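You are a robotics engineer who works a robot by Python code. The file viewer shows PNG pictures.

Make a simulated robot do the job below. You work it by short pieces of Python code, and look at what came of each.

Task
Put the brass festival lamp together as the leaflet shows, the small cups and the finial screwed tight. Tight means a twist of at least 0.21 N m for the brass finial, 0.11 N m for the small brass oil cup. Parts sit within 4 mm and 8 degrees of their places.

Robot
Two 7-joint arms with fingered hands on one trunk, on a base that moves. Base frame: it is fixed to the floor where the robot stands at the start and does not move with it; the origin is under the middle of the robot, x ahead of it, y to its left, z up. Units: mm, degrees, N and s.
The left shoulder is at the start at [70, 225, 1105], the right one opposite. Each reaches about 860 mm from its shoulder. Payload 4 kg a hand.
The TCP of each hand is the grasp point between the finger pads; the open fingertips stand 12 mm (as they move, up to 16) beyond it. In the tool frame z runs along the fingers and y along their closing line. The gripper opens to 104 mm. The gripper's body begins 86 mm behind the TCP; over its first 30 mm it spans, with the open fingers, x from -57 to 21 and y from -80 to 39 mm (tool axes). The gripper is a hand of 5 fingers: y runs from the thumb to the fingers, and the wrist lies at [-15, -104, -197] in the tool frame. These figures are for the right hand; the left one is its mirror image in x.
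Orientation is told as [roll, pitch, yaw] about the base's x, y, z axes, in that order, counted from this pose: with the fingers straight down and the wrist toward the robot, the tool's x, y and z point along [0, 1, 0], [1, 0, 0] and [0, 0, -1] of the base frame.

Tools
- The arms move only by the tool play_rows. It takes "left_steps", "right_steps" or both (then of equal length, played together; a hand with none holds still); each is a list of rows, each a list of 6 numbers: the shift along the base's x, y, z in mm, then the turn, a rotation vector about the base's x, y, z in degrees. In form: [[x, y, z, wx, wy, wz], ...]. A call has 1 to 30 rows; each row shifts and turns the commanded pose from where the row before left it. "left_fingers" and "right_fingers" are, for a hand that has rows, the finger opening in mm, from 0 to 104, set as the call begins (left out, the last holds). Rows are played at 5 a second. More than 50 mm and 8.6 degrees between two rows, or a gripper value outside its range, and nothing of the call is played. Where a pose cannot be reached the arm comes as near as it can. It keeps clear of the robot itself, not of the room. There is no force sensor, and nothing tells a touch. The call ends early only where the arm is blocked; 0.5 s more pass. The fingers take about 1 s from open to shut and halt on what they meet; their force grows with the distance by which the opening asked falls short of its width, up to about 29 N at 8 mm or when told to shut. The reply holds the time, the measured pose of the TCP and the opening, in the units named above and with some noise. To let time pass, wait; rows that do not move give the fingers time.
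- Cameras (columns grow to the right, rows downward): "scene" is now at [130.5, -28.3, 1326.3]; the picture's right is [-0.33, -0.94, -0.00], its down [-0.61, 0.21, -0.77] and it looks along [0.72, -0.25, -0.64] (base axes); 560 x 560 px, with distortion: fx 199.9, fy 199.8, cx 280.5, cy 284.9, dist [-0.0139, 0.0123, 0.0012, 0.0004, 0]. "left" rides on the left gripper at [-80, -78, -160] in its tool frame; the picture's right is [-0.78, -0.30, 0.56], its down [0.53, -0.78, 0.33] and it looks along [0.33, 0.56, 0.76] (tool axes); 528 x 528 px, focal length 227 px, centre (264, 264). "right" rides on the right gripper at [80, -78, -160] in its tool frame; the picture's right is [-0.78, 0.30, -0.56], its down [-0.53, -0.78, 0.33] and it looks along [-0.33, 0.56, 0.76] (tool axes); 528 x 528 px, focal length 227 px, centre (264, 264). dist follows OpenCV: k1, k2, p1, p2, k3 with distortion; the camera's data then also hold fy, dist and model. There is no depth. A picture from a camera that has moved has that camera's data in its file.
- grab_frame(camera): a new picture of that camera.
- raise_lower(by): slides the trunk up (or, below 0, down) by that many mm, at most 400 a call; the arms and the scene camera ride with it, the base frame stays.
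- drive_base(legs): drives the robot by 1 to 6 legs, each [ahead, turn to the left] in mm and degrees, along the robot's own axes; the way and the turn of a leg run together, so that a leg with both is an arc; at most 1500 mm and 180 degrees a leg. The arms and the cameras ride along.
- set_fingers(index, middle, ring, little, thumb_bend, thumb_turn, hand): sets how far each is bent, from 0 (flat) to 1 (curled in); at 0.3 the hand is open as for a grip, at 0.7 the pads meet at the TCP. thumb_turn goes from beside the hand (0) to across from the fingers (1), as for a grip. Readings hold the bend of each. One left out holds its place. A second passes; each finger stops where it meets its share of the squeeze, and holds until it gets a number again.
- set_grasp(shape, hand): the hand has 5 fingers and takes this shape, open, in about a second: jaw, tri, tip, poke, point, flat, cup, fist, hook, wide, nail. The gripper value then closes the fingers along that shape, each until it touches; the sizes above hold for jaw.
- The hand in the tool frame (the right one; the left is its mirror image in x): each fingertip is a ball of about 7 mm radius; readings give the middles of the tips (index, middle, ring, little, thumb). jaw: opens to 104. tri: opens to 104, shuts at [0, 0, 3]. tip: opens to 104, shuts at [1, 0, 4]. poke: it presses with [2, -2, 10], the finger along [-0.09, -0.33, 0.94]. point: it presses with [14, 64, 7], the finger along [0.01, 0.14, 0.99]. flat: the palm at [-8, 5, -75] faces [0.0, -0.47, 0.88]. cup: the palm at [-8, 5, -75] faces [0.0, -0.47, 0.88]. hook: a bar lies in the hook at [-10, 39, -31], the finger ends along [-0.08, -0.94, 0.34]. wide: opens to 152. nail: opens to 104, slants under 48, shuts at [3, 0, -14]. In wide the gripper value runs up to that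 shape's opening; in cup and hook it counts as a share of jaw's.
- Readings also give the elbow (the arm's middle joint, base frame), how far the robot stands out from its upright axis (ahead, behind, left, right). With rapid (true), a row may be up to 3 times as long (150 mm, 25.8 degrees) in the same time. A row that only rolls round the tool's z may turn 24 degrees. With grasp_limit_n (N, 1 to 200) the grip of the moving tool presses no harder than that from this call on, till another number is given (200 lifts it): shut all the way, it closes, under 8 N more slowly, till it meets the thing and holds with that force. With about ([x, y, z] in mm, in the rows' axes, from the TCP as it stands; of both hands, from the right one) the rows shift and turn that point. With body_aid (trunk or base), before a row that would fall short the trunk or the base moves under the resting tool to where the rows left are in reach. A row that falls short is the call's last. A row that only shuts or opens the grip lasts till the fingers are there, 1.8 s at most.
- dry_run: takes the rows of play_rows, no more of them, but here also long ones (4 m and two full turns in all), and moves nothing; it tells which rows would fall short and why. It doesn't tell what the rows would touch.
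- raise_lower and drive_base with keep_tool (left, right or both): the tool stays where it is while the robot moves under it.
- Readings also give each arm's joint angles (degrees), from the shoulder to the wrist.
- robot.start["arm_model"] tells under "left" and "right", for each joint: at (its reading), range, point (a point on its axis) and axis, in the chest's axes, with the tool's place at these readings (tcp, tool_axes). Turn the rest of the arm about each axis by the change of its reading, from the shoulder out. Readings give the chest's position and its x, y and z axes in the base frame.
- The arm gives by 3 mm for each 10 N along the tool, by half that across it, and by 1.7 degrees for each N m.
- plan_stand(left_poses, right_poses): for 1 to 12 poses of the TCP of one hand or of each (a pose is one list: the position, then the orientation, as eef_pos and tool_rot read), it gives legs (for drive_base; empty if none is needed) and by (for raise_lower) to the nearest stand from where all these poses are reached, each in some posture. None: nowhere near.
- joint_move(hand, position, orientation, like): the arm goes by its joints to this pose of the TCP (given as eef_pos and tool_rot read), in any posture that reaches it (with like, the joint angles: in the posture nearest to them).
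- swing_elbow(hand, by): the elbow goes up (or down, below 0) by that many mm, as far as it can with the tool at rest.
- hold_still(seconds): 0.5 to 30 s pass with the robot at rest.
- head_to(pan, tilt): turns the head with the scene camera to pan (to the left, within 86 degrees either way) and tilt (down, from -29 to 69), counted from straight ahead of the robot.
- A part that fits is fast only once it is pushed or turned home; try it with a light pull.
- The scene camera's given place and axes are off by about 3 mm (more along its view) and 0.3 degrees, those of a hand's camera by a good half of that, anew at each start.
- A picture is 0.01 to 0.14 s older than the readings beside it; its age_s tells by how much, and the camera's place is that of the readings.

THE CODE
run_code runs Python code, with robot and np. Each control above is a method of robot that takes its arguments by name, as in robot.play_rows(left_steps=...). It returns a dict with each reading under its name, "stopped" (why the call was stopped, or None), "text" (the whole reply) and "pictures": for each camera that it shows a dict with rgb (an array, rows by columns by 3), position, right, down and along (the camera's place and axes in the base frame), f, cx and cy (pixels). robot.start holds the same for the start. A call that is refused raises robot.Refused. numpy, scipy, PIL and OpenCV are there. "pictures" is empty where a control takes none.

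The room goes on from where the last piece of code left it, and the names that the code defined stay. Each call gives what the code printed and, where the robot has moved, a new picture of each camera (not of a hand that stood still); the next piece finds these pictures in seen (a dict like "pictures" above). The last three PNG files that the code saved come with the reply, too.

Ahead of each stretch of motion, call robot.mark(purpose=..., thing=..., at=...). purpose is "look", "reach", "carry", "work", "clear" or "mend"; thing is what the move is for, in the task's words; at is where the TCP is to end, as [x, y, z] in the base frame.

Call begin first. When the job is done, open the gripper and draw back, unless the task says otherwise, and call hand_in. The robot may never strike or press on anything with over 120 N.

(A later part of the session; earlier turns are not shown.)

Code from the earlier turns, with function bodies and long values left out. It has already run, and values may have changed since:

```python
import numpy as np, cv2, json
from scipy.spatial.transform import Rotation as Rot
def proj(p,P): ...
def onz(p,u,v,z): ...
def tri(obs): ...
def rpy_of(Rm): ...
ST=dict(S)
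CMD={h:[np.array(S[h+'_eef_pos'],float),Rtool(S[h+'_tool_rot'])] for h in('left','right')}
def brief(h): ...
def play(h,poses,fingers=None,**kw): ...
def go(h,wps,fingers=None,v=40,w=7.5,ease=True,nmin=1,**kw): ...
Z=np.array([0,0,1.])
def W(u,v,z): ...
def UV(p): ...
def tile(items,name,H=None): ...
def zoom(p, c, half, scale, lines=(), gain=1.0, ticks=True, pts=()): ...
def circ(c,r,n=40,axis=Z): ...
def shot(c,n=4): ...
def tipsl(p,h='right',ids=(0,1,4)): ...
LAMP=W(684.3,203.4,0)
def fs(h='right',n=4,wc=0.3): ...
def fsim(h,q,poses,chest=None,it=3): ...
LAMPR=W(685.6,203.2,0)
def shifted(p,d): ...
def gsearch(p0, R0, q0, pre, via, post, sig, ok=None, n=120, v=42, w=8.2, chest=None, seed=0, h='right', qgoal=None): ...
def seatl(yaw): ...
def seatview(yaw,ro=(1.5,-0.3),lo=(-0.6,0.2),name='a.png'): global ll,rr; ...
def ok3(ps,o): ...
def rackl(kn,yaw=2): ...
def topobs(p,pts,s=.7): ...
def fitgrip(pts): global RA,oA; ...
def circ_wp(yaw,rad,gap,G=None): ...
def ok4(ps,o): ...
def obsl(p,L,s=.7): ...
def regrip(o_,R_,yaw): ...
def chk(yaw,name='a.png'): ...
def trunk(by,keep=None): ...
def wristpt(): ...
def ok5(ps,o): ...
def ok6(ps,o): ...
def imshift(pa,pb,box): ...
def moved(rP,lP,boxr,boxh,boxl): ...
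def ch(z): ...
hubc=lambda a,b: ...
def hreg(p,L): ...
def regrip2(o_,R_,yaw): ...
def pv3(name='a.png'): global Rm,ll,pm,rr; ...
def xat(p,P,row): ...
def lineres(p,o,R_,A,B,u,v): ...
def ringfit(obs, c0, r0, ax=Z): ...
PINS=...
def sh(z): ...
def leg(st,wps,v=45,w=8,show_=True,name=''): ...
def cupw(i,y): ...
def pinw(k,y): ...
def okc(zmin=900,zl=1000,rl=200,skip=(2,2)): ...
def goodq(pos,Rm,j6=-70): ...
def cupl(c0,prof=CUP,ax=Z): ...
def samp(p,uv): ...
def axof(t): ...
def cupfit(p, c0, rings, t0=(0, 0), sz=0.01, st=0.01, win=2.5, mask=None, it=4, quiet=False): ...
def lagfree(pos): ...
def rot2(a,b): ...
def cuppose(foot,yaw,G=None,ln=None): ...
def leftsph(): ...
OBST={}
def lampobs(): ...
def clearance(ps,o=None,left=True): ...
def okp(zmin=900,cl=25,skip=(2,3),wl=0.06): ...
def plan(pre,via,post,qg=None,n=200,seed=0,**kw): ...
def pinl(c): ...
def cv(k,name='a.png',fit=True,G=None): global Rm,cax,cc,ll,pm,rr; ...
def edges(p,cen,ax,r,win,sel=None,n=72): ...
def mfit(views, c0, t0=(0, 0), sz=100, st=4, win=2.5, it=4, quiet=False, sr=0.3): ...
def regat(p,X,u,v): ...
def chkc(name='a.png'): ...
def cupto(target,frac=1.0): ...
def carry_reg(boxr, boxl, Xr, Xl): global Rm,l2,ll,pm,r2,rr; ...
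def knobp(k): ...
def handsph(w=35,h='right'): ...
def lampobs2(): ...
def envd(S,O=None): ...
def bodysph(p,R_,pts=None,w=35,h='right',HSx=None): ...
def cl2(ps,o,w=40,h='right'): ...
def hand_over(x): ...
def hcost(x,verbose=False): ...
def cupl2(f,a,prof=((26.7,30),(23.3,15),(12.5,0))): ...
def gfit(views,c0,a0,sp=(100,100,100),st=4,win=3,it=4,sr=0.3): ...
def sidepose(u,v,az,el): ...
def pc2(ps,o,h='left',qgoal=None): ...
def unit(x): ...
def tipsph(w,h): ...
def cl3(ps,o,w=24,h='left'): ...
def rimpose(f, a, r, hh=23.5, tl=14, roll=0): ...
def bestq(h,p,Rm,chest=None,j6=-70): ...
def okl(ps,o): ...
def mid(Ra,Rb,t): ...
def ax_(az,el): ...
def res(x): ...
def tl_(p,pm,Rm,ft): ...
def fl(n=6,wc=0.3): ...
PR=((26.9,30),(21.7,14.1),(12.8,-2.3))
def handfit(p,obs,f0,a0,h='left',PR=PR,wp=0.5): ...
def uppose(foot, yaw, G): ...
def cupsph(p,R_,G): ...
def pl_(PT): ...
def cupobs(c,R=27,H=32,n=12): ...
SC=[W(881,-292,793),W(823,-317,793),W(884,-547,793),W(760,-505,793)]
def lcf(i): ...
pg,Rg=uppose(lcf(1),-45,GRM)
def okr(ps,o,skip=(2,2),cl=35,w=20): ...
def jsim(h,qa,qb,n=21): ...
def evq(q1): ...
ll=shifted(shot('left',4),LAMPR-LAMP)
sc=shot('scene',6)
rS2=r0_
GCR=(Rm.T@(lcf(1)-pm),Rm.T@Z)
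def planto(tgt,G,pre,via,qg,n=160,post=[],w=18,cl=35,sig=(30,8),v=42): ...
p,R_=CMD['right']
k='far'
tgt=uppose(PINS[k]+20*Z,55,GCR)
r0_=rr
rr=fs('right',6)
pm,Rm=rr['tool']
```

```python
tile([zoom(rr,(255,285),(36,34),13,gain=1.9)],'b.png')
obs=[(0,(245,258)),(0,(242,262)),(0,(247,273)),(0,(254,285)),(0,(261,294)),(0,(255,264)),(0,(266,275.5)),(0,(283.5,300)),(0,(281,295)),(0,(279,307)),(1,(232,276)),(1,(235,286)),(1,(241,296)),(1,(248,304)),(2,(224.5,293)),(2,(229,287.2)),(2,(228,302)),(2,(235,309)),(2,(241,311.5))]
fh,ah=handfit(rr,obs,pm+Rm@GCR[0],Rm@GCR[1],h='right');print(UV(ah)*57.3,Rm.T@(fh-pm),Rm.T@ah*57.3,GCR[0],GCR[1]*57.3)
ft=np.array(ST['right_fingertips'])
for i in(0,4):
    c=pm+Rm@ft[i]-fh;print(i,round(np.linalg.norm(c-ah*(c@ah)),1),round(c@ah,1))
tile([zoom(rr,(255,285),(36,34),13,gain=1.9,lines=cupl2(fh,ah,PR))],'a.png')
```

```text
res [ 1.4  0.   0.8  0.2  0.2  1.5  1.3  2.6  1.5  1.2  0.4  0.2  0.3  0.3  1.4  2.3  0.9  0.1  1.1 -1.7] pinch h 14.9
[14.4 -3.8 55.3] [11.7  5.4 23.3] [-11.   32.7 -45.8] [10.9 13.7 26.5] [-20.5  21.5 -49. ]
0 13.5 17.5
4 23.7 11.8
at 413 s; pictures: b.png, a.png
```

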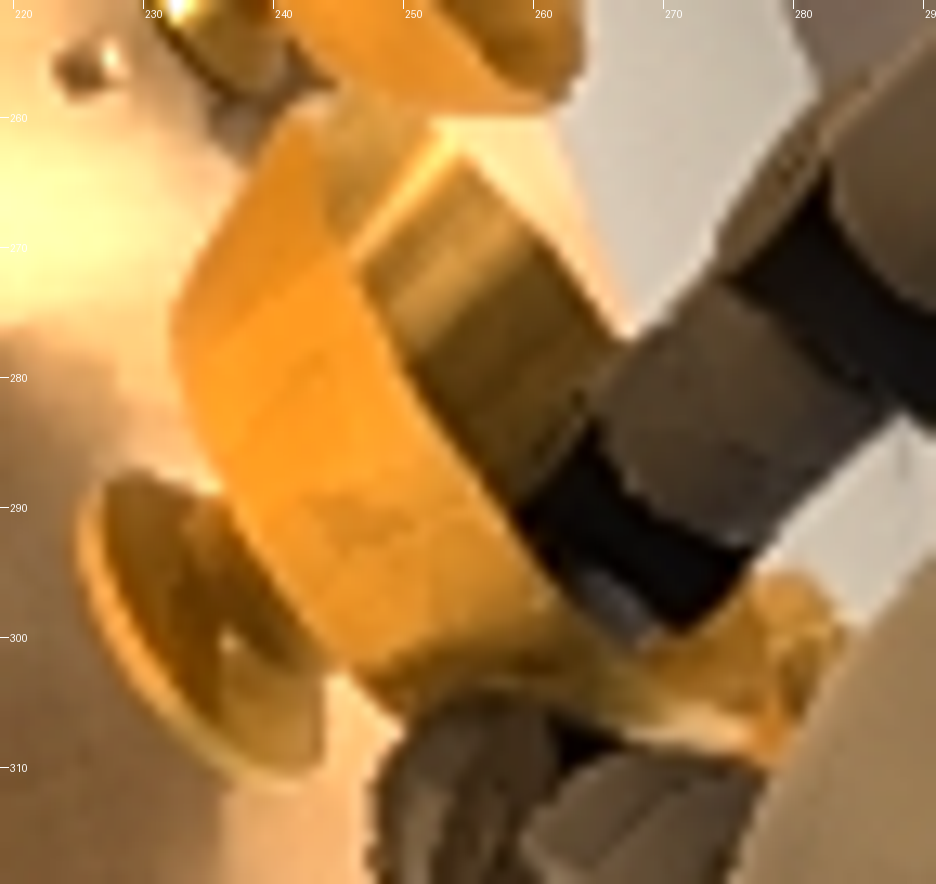

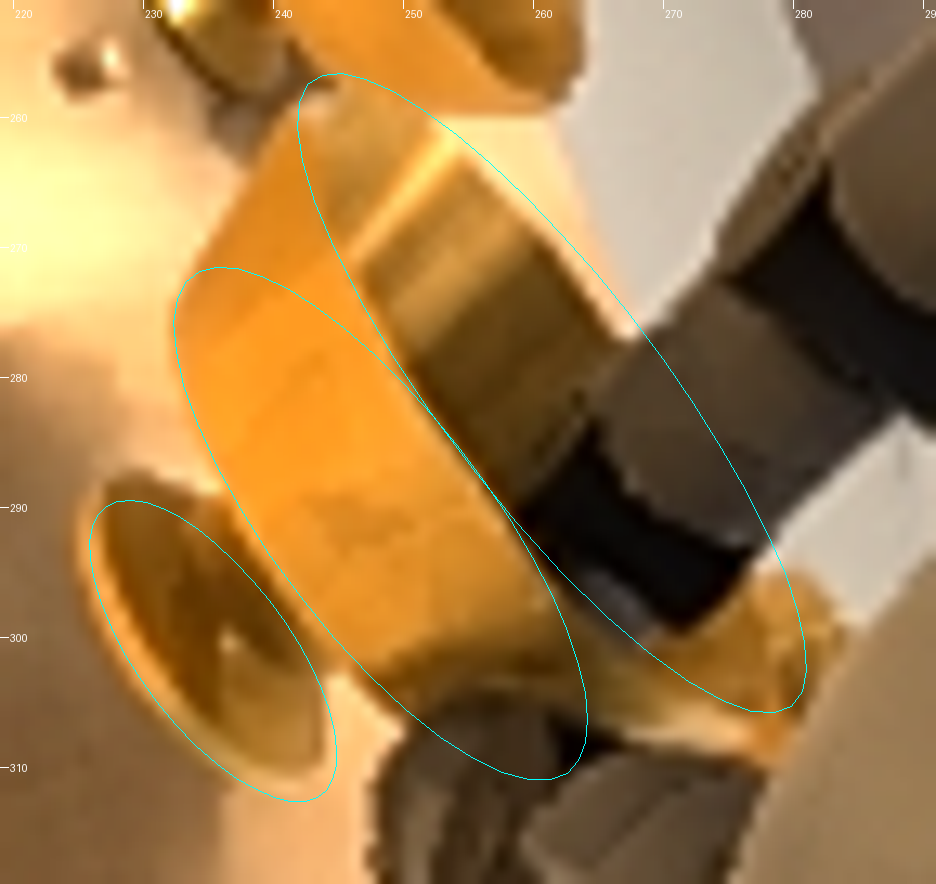

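```python
obs=[(0,(245,257.8)),(0,(242,262)),(0,(246.7,272)),(0,(253.5,284)),(0,(261,294)),(0,(256,264.3)),(0,(266,275.5)),(0,(277,308.5)),(1,(232,276)),(1,(235,286)),(1,(241,296)),(1,(248,304)),(2,(224.8,293)),(2,(229,287.2)),(2,(228,302)),(2,(235,309)),(2,(241,311.5))]
fh,ah=handfit(rr,obs,pm+Rm@GCR[0],Rm@GCR[1],h='right',wp=0.3);print(UV(ah)*57.3,Rm.T@(fh-pm),Rm.T@ah*57.3)
for i in(0,4):
    c=pm+Rm@ft[i]-fh;print(i,round(np.linalg.norm(c-ah*(c@ah)),1),round(c@ah,1))
tile([zoom(rr,(255,285),(36,34),11,gain=1.9,lines=cupl2(fh,ah,PR))],'a.png')
GCR=(Rm.T@(fh-pm),Rm.T@ah);tgt=uppose(PINS[k]+20*Z,55,GCR)
ps=planto(tgt,GCR,[],[uppose(W(800,-330,900),-30,GCR),uppose(W(810,-100,1000),15,GCR)],bestq('right',*tgt)[0],post=[uppose(PINS[k]+W(0,-25,38),52,GCR)])
```

```text
res [ 0.9  1.2  0.2  0.4  0.7  0.4  0.3  1.4  0.6  0.4  0.1  0.5  0.2  1.2  0.4  0.6  0.  -0.6] pinch h 17.5
[11.  -5.7 55.9] [12.5  6.7 26.3] [-14.8  31.9 -45.2]
0 15.5 19.9
4 26.0 14.4
cost 120.1 rows 16
[ 788. -368.  851.] [-23. -24. -53.] [-18.  14.  23.  97. -45. -74.  64.] [ 400. -269. 1024.] 0.0
[ 790. -297.  885.] [-24. -31. -38.] [-23.  13.  13. 107. -55. -70.  65.] [ 370. -275. 1030.] 0.0
[ 802. -224.  906.] [-22. -34. -24.] [-26.  14.   6. 112. -58. -63.  66.] [ 363. -288. 1036.] 0.0
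[ 817. -152.  923.] [-18. -37. -10.] [-26.  18.   1. 115. -57. -53.  67.] [ 374. -303. 1042.] 0.0
[832. -80. 939.] [-15. -40.   4.] [-23.  23.  -4. 115. -55. -43.  68.] [ 402. -314. 1045.] 0.0
[820.  -3. 960.] [-16. -39.  17.] [-18.  27. -12. 118. -46. -42.  58.] [ 438. -315. 1046.] 0.0
[800.  75. 982.] [-18. -36.  30.] [ -8.  31. -22. 121. -34. -45.  46.] [ 487. -301. 1046.] 0.0
[782. 151. 996.] [-18. -34.  41.] [  4.  31. -32. 119. -22. -47.  37.] [ 536. -267. 1046.] 0.0
[783. 168. 984.] [-18. -34.  43.] [  6.  30. -34. 115. -22. -44.  37.] [ 539. -257. 1043.] 0.0
[[ 44.  41.  57.  80.  76.  65.  62.  70.  74.  69.  70.  76.  81.  73.  50.  30.]
 [142. 149. 161. 172. 177. 182. 185. 186. 186. 187. 178. 170. 163. 157. 146. 130.]]
at 413 s; pictures: a.png
```

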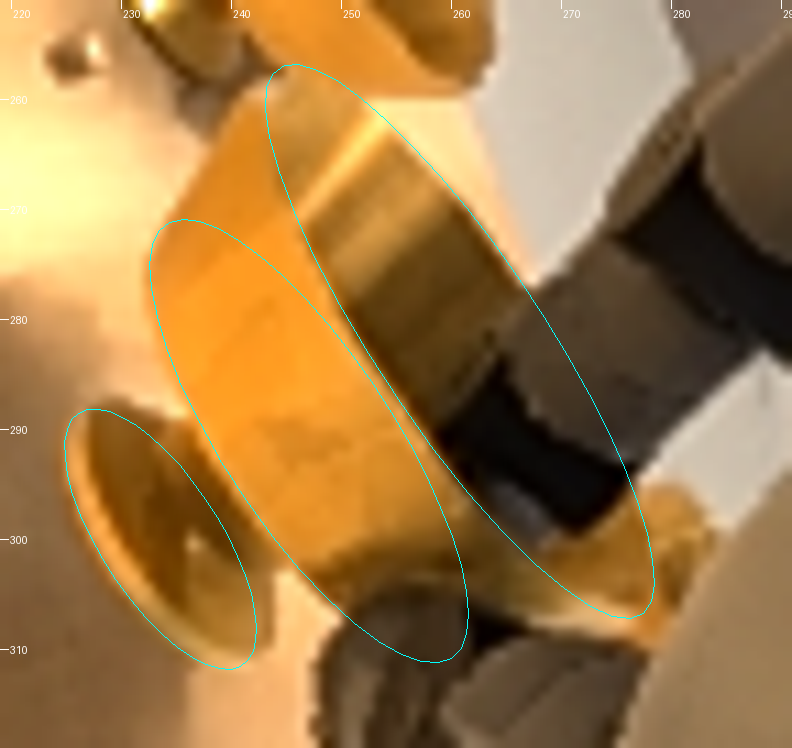

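```python
pz=uppose(PINS[k]-7*Z,55,GCR);oz=fsim('right',bestq('right',*tgt)[0],[pz]);print(cl3([pz],oz,14,'right').T)
robot.mark(purpose='carry',thing='large oil cup',at=[float(v) for v in tgt[0]])
play('right',ps);brief('right')
def pl2(c):return [(circ(c+1.2*Z,3.3,16),1),(circ(c-9*Z,12,24),1)]
def cview(k,name='a.png',s=9,half=42):
    global rr,ll,pm,Rm,fh,ah
    rr=fs('right',6);ll=shifted(shot('left',6),LAMPR-LAMP);pm,Rm=rr['tool'];fh,ah=pm+Rm@GCR[0],Rm@GCR[1];print('foot-pin',UV(fh-2.3*ah-PINS[k]),'tilt',UV(ah)[:2]*57.3,np.round(ST['right_fingertips'],1)[[0,4]].tolist())
    ln=cupl2(fh,ah,PR)+pl2(PINS[k])
    tile([zoom(rr,(245,288),(half+4,half),s,gain=1.6,lines=ln),zoom(ll,(fh+PINS[k])/2+10*Z,(24,27),14,gain=1.4,lines=ln)],name)
cview(k)
```

```text
[[ 10. 118. 168. 158.]]
right t 416.9 pos [802.0, 5.1, 985.2] rot [-18.4, -33.6, 43.4] w 0.4 q [6.0, 29.3, -33.8, 114.7, -22.2, -44.1, 36.2] err [1.  0.9 1.4] [-0.3  0.   0.1] stopped None
foot-pin [ 0.7  1.  18.7] tilt [-0.1  0.3] [[1.7, 6.8, 3.7], [-0.8, -4.0, 2.1]]
at 417 s; pictures: scene, right, a.png
```

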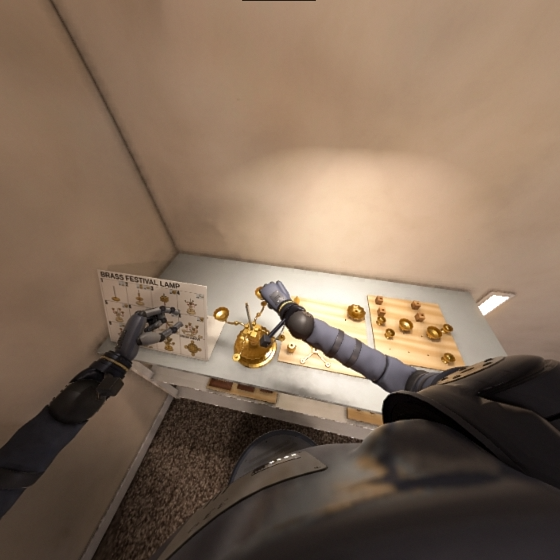

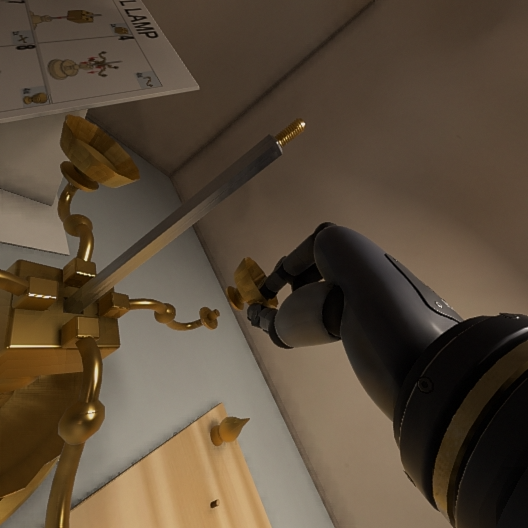

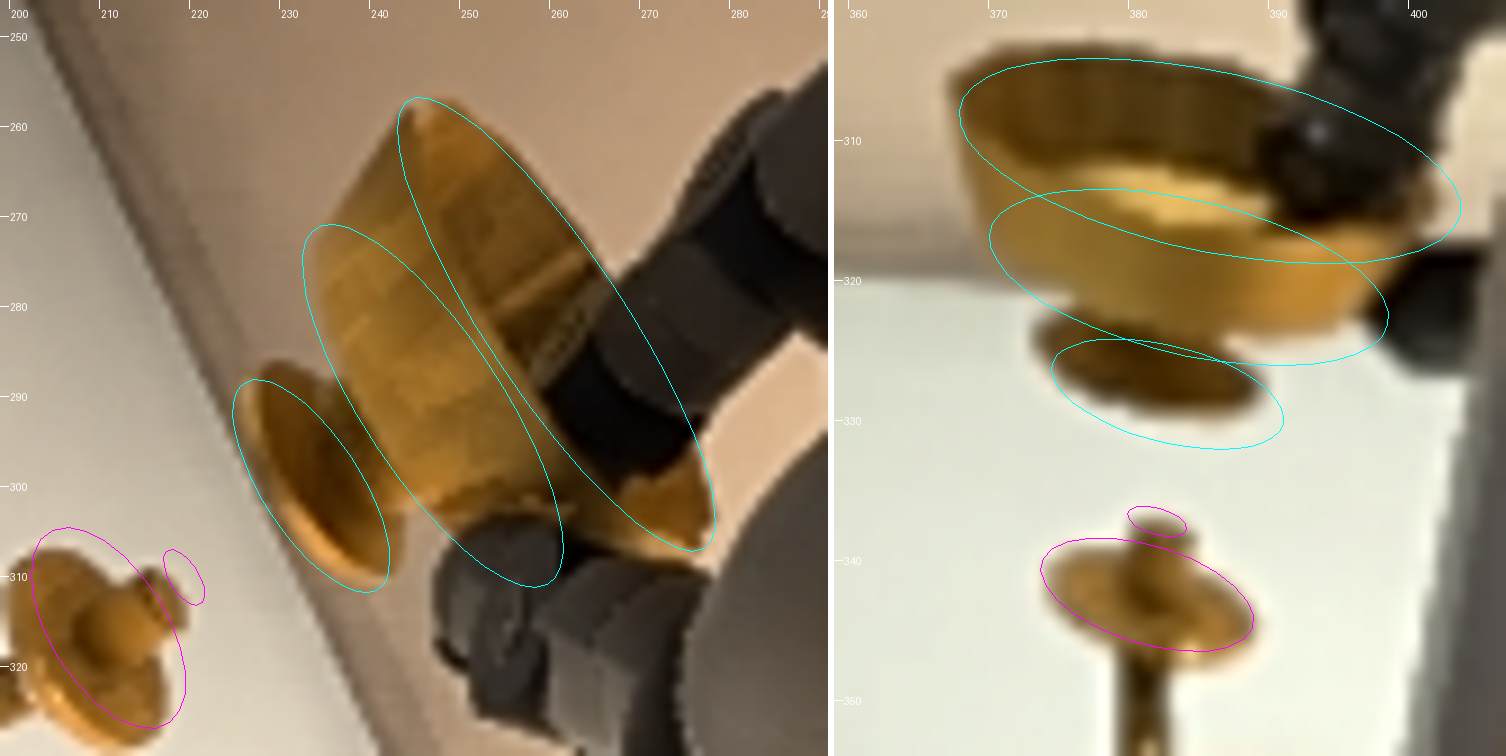

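```python
F_,e1_=tri([(rr,234.4,298.2),(ll,381.4,326.0)]);D,e2_=tri([(rr,208.8,317.8),(ll,381.5,343.2)]);print(UV(F_),e1_,UV(D),e2_,'foot-disc',UV(F_-D))
print('own cam: model foot',UV(fh-1.5*ah),'disc at z',UV(onz(rr,208.8,317.8,932.5)),UV(onz(rr,208.8,317.8,934.5)))
r2=regat(rr,F_,234.4,298.2);l2=regat(ll,F_,381.4,326.0)
f2,a2=gfit([(r2,[(26.9,30,1,None),(21.9,14.1,.7,(0.3,1)),(12.8,-1.5,.6,None)]),(l2,[(26.9,30,1,None),(21.9,14.1,.7,(0.3,1)),(12.8,-1.5,.6,(0,1))])],F_+1.5*ah,ah,sp=(1,1,1),st=4,win=2)
print(UV(f2),UV(a2)*57.3)
tile([zoom(r2,(245,288),(40,38),10,gain=1.6,lines=cupl2(f2,a2,PR)),zoom(l2,f2+5*Z,(24,27),14,gain=1.4,lines=cupl2(f2,a2,PR))],'a.png')
```

```text
[795.9 190.3 963.3] [[1.0, -0.3], [-0.1, 0.6]] [792.5 187.1 932. ] [[0.8, -0.3], [0.0, 0.5]] foot-disc [ 3.5  3.2 31.3]
own cam: model foot [793.3 188.7 963. ] disc at z [790.2 186.6 932.5] [786.9 185.6 934.5]
gfit [-0.3 -0.2  0.3 -1.4  0. ] n [62, 21, 35, 52, 22, 29] res 0.19
[796.2 190.1 965.2] [ 0.7 -0.9 57.3]
at 417 s; pictures: a.png
```

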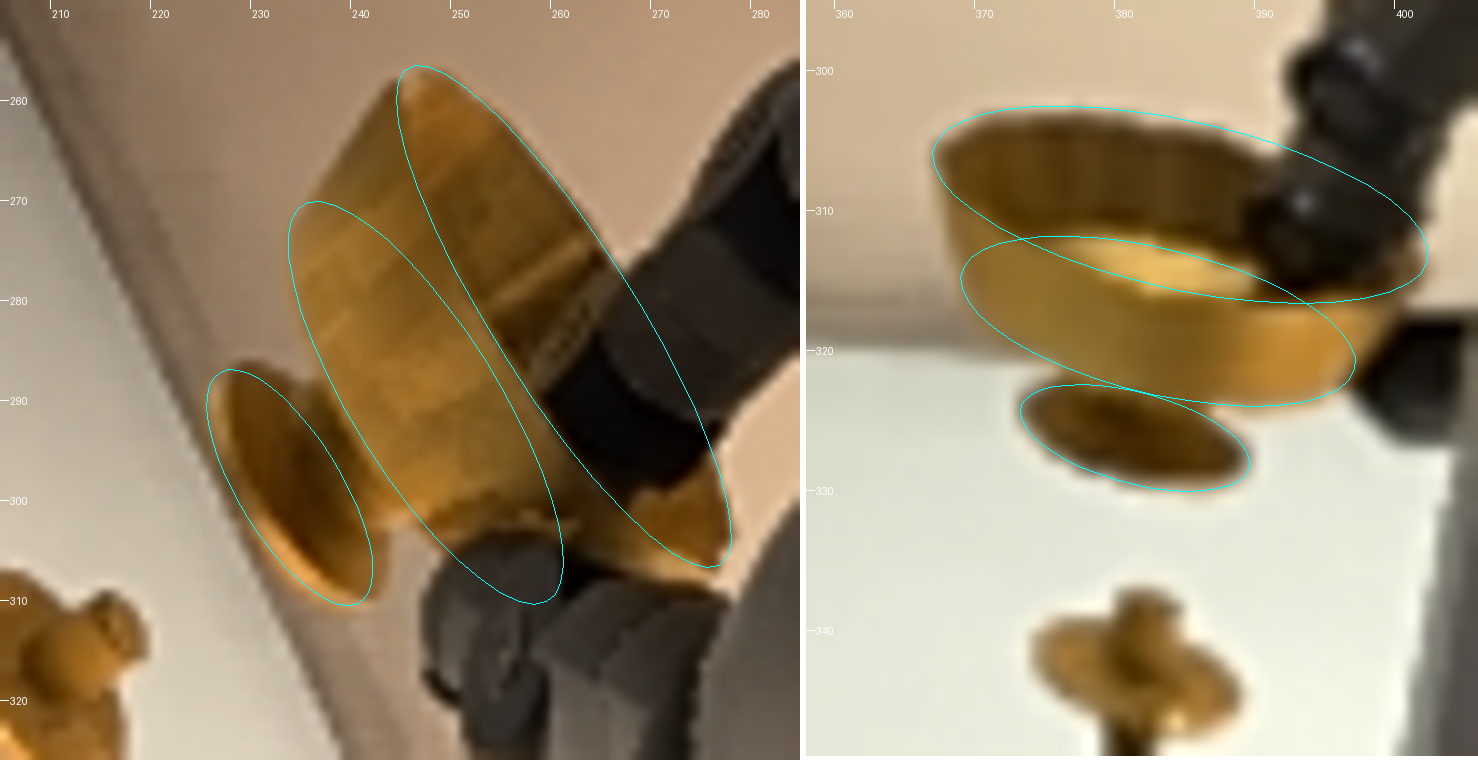

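```python
GCR=(Rm.T@(f2-pm),Rm.T@a2)
p,R_=CMD['right'];robot.mark(purpose='carry',thing='large oil cup',at=[float(v) for v in p+W(-3.3,-3.1,-29)])
go('right',[(p+W(-3.3,-3.1,-10),R_),(p+W(-3.3,-3.1,-18),R_)],v=6)
def dview(D,name='a.png'):
    global rr,ll,pm,Rm,fh,ah
    rr=fs('right',6);ll=shifted(shot('left',6),LAMPR-LAMP);pm,Rm=rr['tool'];fh,ah=pm+Rm@GCR[0],Rm@GCR[1];print('foot-disc (model)',UV(fh-1.5*ah-D),np.round(ST['right_fingertips'],1)[[0,4]].tolist())
    tile([zoom(rr,fh,(32,30),13,gain=1.7),zoom(ll,fh,(22,22),18,gain=1.4)],name)
dview(D)
```

```text
right t 418.2 pos [797.0, 1.3, 965.4] rot [-18.3, -33.8, 43.3] w 0.4 q [3.3, 28.5, -33.1, 113.0, -25.4, -40.9, 37.9] err [-0.1 -0.6 -0.4] [-0.1 -0.1  0. ] stopped None
foot-disc (model) [ 0.  -1.6 12.5] [[1.7, 6.8, 3.7], [-0.8, -4.0, 2.1]]
at 418 s; pictures: scene, right, a.png
```

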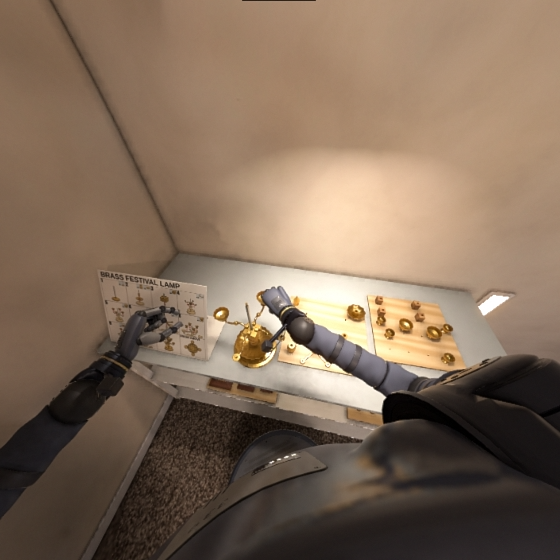

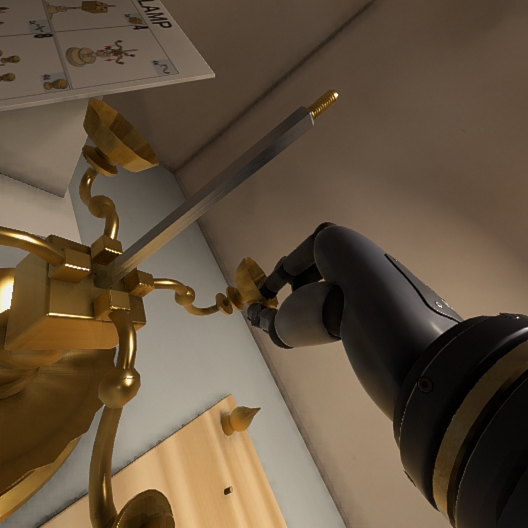

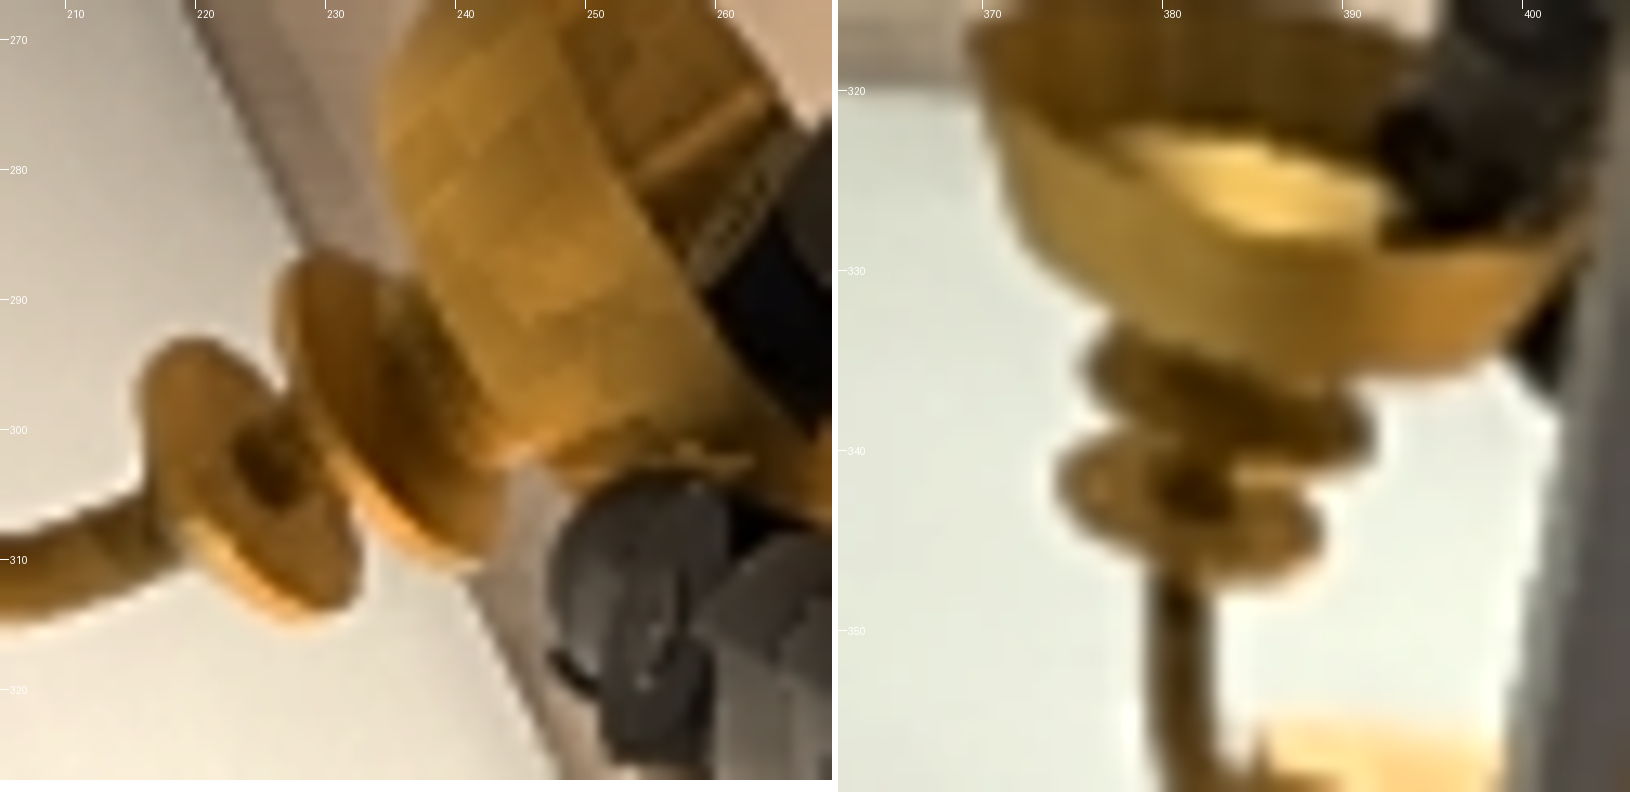

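```python
F_,_=tri([(rr,235.0,298.5),(ll,383.6,337.2)]);D2,_=tri([(rr,224.2,304.2),(ll,381.5,343.2)]);d=F_-D2;print(UV(d))
d[2]=0;p,R_=CMD['right']
go('right',[(p-d*0.9-1*Z,R_),(p-d*0.9-10.5*Z,R_)],v=2.7)
dview(D)
```

```text
[-0.8 -1.5 12.9]
right t 419.6 pos [799.3, 3.1, 956.5] rot [-18.4, -33.8, 43.3] w 0.3 q [3.0, 27.5, -33.0, 111.1, -26.7, -39.3, 38.5] err [1.2 0.1 1.2] [-0.2 -0.1 -0. ] stopped None
foot-disc (model) [1.8 0.1 3.2] [[1.9, 5.0, 3.9], [-0.1, -5.9, 1.8]]
at 420 s; pictures: scene, right, a.png
```

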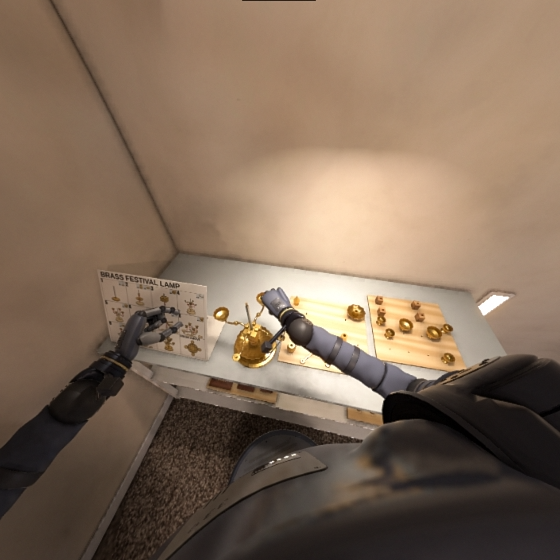

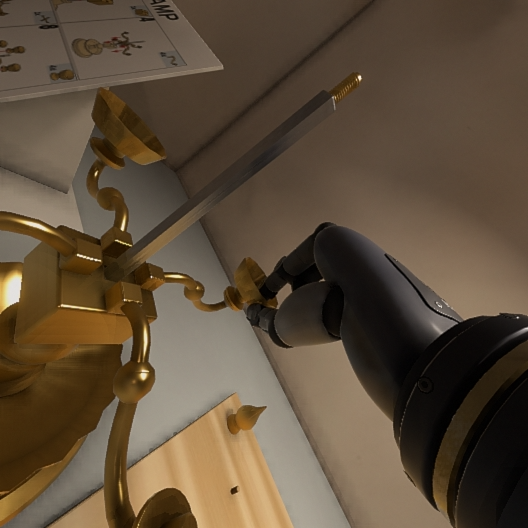

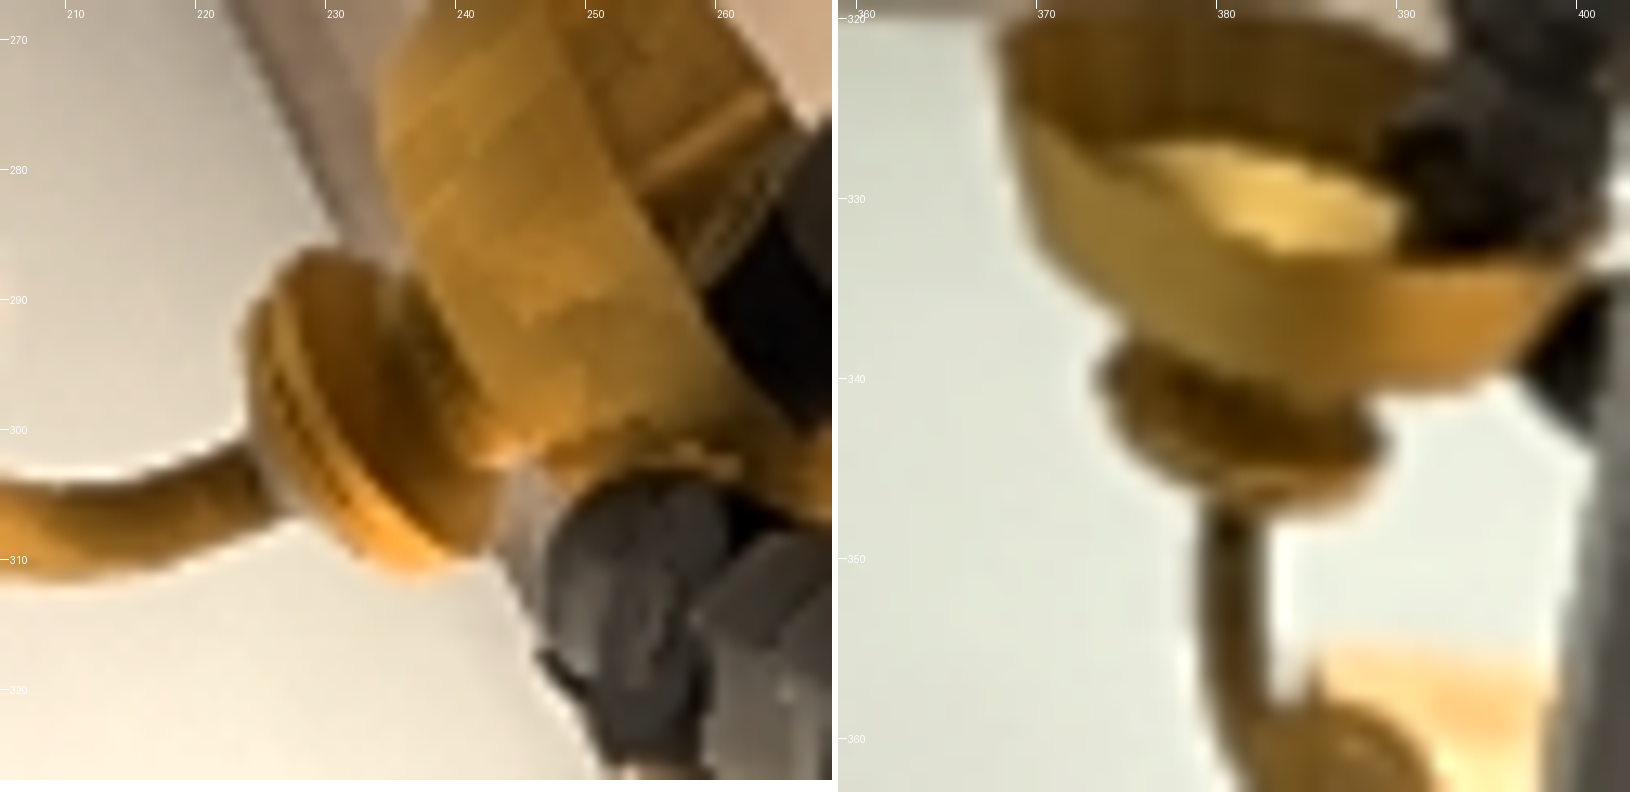

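```python
p,R_=CMD['right'];robot.mark(purpose='work',thing='large oil cup',at=[float(v) for v in p-2.8*Z])
go('right',[(p-2.8*Z,R_)],v=2)
robot.mark(purpose='clear',thing='large oil cup',at=[float(v) for v in p+30*Z])
play('right',[tuple(CMD['right'])],fingers=22);brief('right');dview(D)
GRM=(np.array([12.0,11.8,30.2]),unit([-18.5,25.5,-47.8]))
def outpre(n=1):
    p,R_=CMD['right'];y=R_[:,1].copy();y[2]=0;y=unit(y);return [(p+18*Z-7*y,R_,10),(p+42*Z-22*y,R_,26)]
def reachcup(i,via,yaw=-45):
    global pg,Rg
    pg,Rg=uppose(lcf(i),yaw,GRM);ph_=pg+45*Z-12*Rg[:,2];ftc=np.array([[1.6,5.2,3.7],[0,-7.3,3.1]])
    c=pg+Rg@(ftc[0]*.55+ftc[1]*.45)-lcf(i);print('pinch R,h',np.linalg.norm(c[:2]).round(1),c[2].round(1))
    return planto((ph_,Rg),None,outpre(),via,bestq('right',ph_,Rg)[0],w=22)
OBST['cupF']=cupobs(PINS['far']-9*Z)
ps=reachcup(2,[uppose(W(830,-60,1000),15,GRM),uppose(W(860,-270,920),-25,GRM)])
```

```text
right t 420.2 pos [798.5, 3.7, 953.3] rot [-18.4, -33.8, 43.3] w 0.3 q [2.9, 27.3, -32.9, 110.7, -27.1, -38.9, 38.6] err [0.4 0.7 0.8] [-0.2 -0.1 -0. ] stopped None
right t 421.7 pos [798.7, 3.1, 952.0] rot [-18.3, -33.8, 43.3] w 22.9 q [2.8, 27.3, -32.9, 110.5, -27.2, -38.8, 38.7] err [ 0.6  0.1 -0.5] [-0.1 -0.1  0. ] stopped None
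foot-disc (model) [ 1.2 -0.1 -0.7] [[-0.2, 18.6, 3.7], [-0.1, -17.9, 3.2]]
pinch R,h 23.9 20.5
cost 100.0 rows 19
[780. 165. 957.] [-18. -34.  43.] [  3.  28. -33. 112. -26. -39.  39.] [ 522. -257. 1038.] 0.1
[772. 154. 983.] [-18. -34.  43.] [  2.  31. -32. 118. -23. -44.  37.] [ 528. -271. 1045.] 0.0
[788.  90. 993.] [-18. -36.  32.] [ -6.  31. -24. 123. -30. -47.  43.] [ 495. -298. 1047.] 0.0
[816.  11. 991.] [-16. -38.  17.] [-15.  29. -14. 123. -39. -49.  52.] [ 457. -314. 1048.] 0.0
[844. -68. 989.] [-14. -40.   1.] [-19.  27.  -5. 122. -44. -52.  59.] [ 432. -317. 1047.] 0.0
[ 864. -134.  966.] [-17. -41. -11.] [-18.  22.  -0. 114. -53. -57.  63.] [ 421. -295. 1035.] 0.0
[ 878. -190.  925.] [-26. -42. -20.] [-12.  17.   2. 100. -65. -63.  69.] [ 431. -259. 1021.] 0.0
[ 892. -246.  884.] [-35. -44. -29.] [ -3.  15.   4.  81. -75. -71.  77.] [ 466. -225. 1014.] 0.0
[ 875. -313.  877.] [-25. -35. -46.] [ -4.  15.  15.  85. -60. -72.  69.] [ 462. -232. 1015.] 0.0
[ 862. -363.  872.] [-21. -26. -57.] [ -4.  17.  24.  86. -49. -73.  63.] [ 470. -239. 1019.] 0.0
[ 862. -363.  872.] [-21. -26. -57.] [ -4.  17.  24.  86. -49. -73.  63.] [ 470. -239. 1019.] 0.0
[[ -5.   4.  18.  36.  65.  96.  93.  93.  99. 108.  97.  96.  85.  67.  48.  40.  38.  41.  37.]
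 [113. 122. 140. 157. 168. 177. 187. 195. 203. 208. 191. 165. 135. 103.  68.  77.  91. 112. 124.]]
at 422 s; pictures: scene, right, a.png
```

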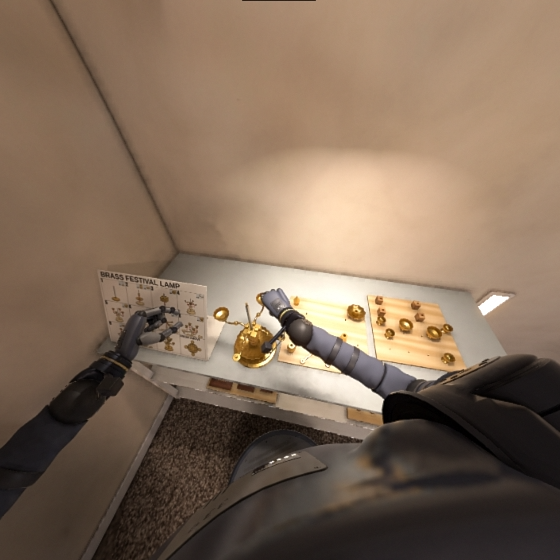

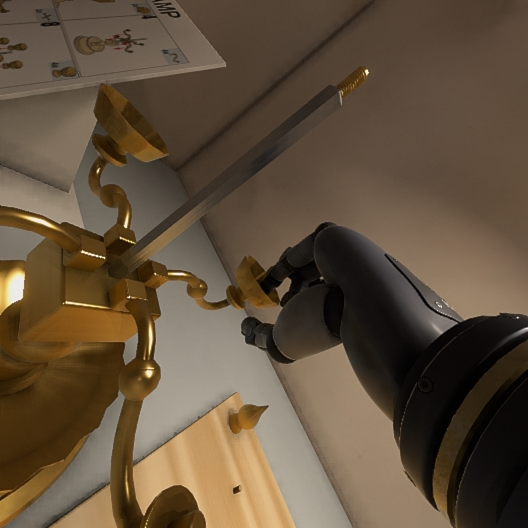

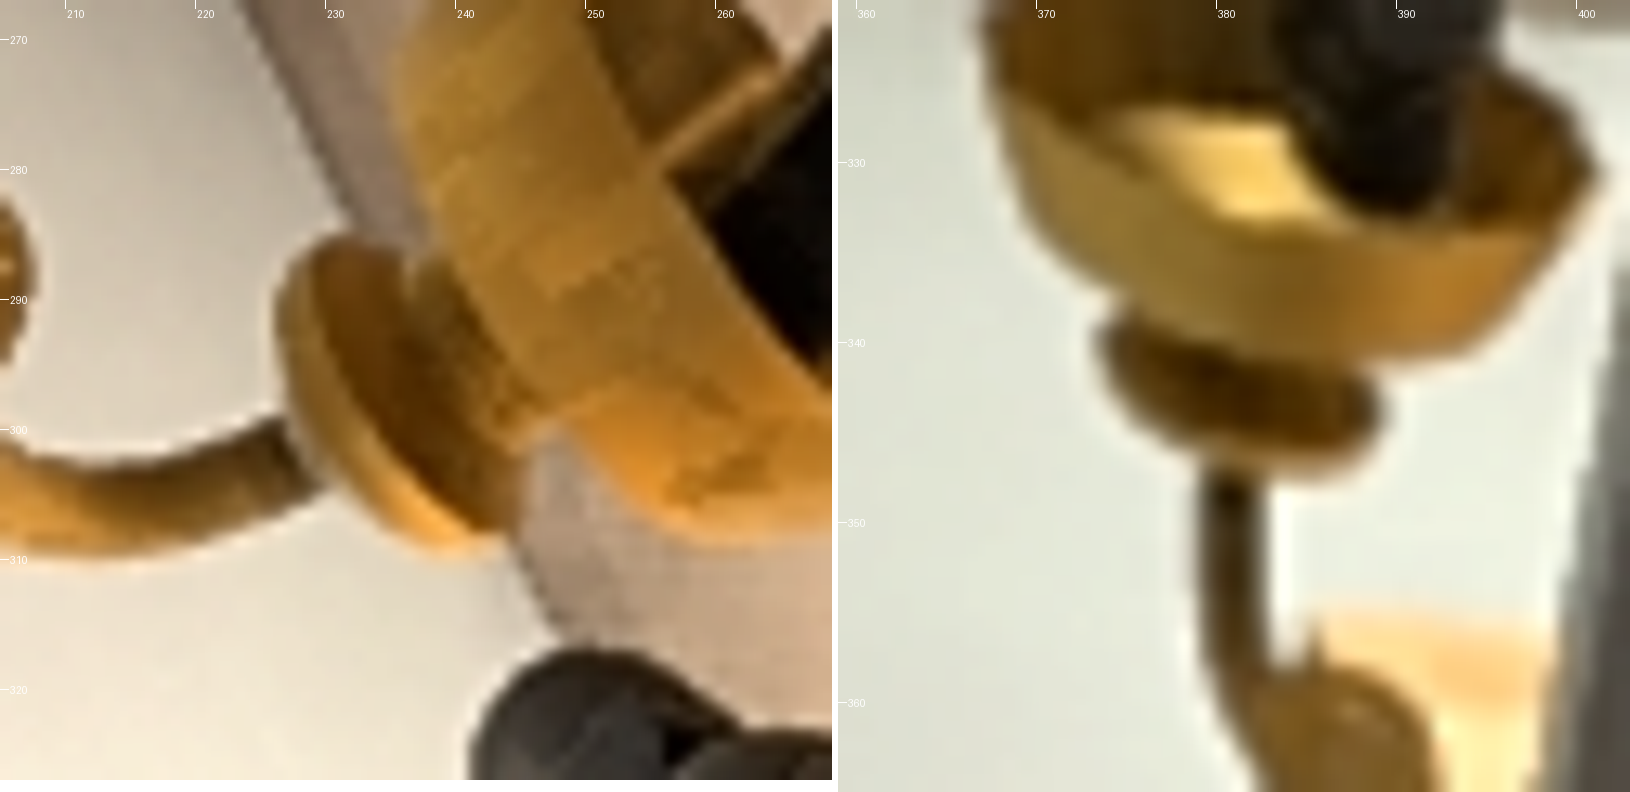

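```python
def planto(tgt,G,pre,via,qg,n=160,post=[],w=18,cl=35,sig=(30,6),v=42,show=True):
    p0,R0=CMD['right'];q0=np.array(ST['right_joint angles']);O=lampobs2()
    def ok(ps,o):
        c=cl3(ps[2:-2:2],o[2:-2:2],w,'right');P=np.array([p for p,_ in ps]);k=np.clip(cl-c,0,None).sum()*2+np.linalg.norm(np.diff(P,axis=0),axis=1).sum()*0.08
        Q=Rot.from_matrix([R_ for _,R_ in ps]);k+=np.degrees((Q[1:]*Q[:-1].inv()).magnitude()).sum()*0.6
        if G is not None:
            k+=sum(np.clip(np.degrees(np.arccos(min(1,(R_@G[1])[2])))-12,0,None) for _,R_ in ps)*0.5
            k+=sum(np.clip(25-envd(np.array([np.r_[p+R_@(G[0]+15*G[1]),28]]),O)[0].min(),0,None)*2 for p,R_ in ps[2:-3])
        return k
    wps,ps,o=gsearch(p0,R0,q0,pre,via,post+[tgt],sig,ok,n=n,qgoal=qg,v=v)
    if show:
        for (p,R_),x_ in list(zip(ps,o))[::2]+[(ps[-1],o[-1])]:print(UV(p).round(),rpy_of(R_).round(),x_[0].round(),x_[1][3].round(),round(x_[2],1))
    c=cl3(ps,o,w,'right');print(c[:2]);global LAST;LAST=(ps,o,c);return ps
def safe(a=4,b=3,m=25):
    ps,o,c=LAST;ok=c[:,a:len(ps)-b].min()>=m and max(x_[2] for x_ in o)<1.5;print('safe' if ok else 'NOT SAFE');return ok
OBST['blocks']=[np.r_[onz(sc,u_,v_,815),28] for u_,v_ in((379,300.5),(381.5,311.5),(415.5,305),(420,317))];print(UV(np.array(OBST['blocks'])[:,:3]).round())
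GRM=(GRM[0]-2*GRM[1],GRM[1])
ps=reachcup(2,[uppose(W(830,-60,1000),15,GRM),uppose(W(860,-270,920),-25,GRM)])
if safe():
    robot.mark(purpose='reach',thing='large oil cup',at=[float(v) for v in pg])
    play('right',ps);brief('right');rr=fs('right',6)
    tile([zoom(rr,lcf(2)+15*Z,(45,45),9,gain=1.3,lines=cupl2(lcf(2),Z,PR)+tipsl(rr,ids=(0,4)))],'a.png')
```

```text
[[ 992. -298.  815.]
 [ 931. -301.  815.]
 [ 998. -457.  815.]
 [ 934. -459.  815.]]
pinch R,h 23.9 22.5
cost 172.9 rows 19
[780. 165. 957.] [-18. -34.  43.] [  3.  28. -33. 112. -26. -39.  39.] [ 522. -257. 1038.] 0.1
[772. 154. 982.] [-18. -34.  43.] [  2.  31. -33. 117. -23. -43.  37.] [ 527. -270. 1045.] 0.0
[767.  91. 976.] [-17. -34.  33.] [ -9.  30. -26. 123. -33. -47.  43.] [ 480. -300. 1044.] 0.0
[765.  12. 950.] [-16. -35.  19.] [-21.  26. -17. 123. -46. -48.  54.] [ 417. -318. 1047.] 0.0
[764. -67. 925.] [-15. -35.   4.] [-30.  21.  -9. 122. -56. -50.  64.] [ 368. -324. 1055.] 0.0
[ 782. -121.  913.] [-17. -33. -10.] [-27.  16.  -5. 118. -57. -58.  65.] [ 363. -296. 1040.] 0.0
[ 809. -164.  906.] [-20. -32. -24.] [-18.  12.  -0. 111. -58. -68.  62.] [ 385. -254. 1020.] 0.0
[ 832. -222.  897.] [-22. -31. -38.] [-12.  11.   7. 103. -57. -75.  62.] [ 416. -233. 1013.] 0.0
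[ 849. -303.  884.] [-21. -28. -49.] [ -8.  15.  16.  95. -51. -75.  63.] [ 443. -242. 1016.] 0.0
[ 862. -363.  874.] [-21. -26. -57.] [ -5.  18.  22.  86. -47. -75.  64.] [ 472. -249. 1021.] 0.0
[ 862. -363.  874.] [-21. -26. -57.] [ -5.  18.  22.  86. -47. -75.  64.] [ 472. -249. 1021.] 0.0
[[ -5.   4.  18.  32.  53.  62.  82.  93.  71.  47.  38.  39.  46.  54.  66.  67.  46.  41.  39.]
 [113. 122. 139. 156. 166. 177. 189. 200. 210. 203. 193. 177. 161. 149. 146. 132. 123. 123. 126.]]
safe
right t 426.0 pos [769.4, -532.1, 873.3] rot [-21.3, -26.4, -56.9] w 23.6 q [-5.0, 18.7, 21.2, 86.8, -46.7, -75.9, 64.3] err [-0.4 -0.6 -0.6] [-0.   0.1 -0.2] stopped None
at 426 s; pictures: scene, right, a.png
```

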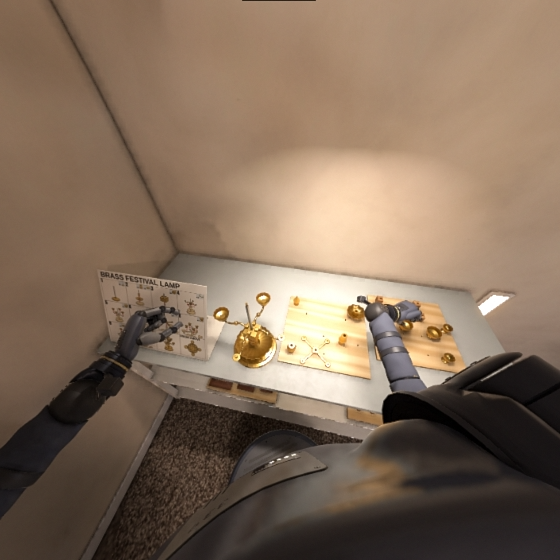

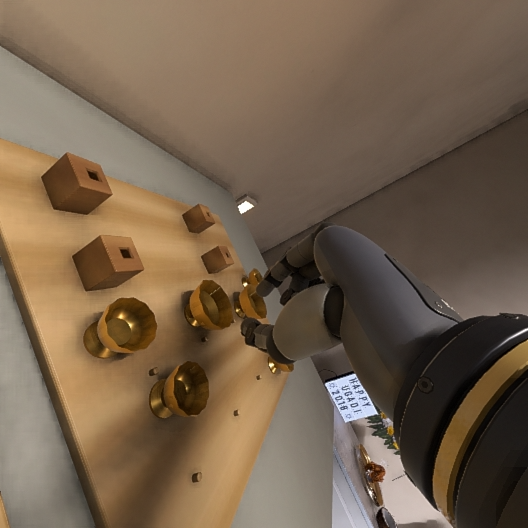

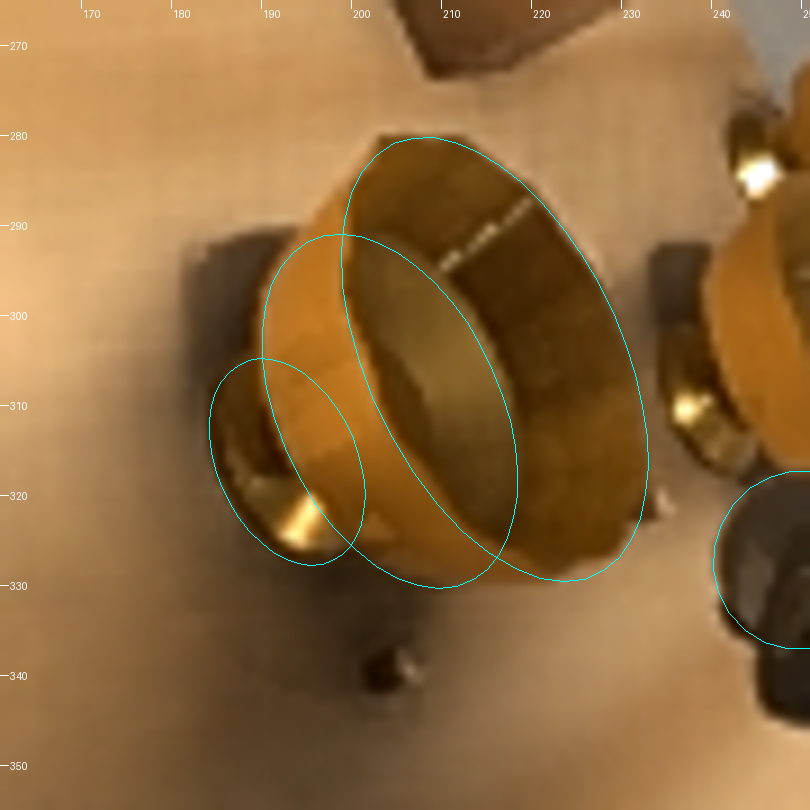

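```python
rS3=rr
tile([zoom(rS2,(108,160),(52,50),7,gain=1.6),zoom(rS2,(178,262),(45,42),8,gain=1.6)],'a.png')
tile([zoom(rS3,(120,327),(45,42),8,gain=1.6),zoom(rS3,(180,390),(45,42),8,gain=1.6)],'b.png')
```

```text
at 426 s; pictures: a.png, b.png
```

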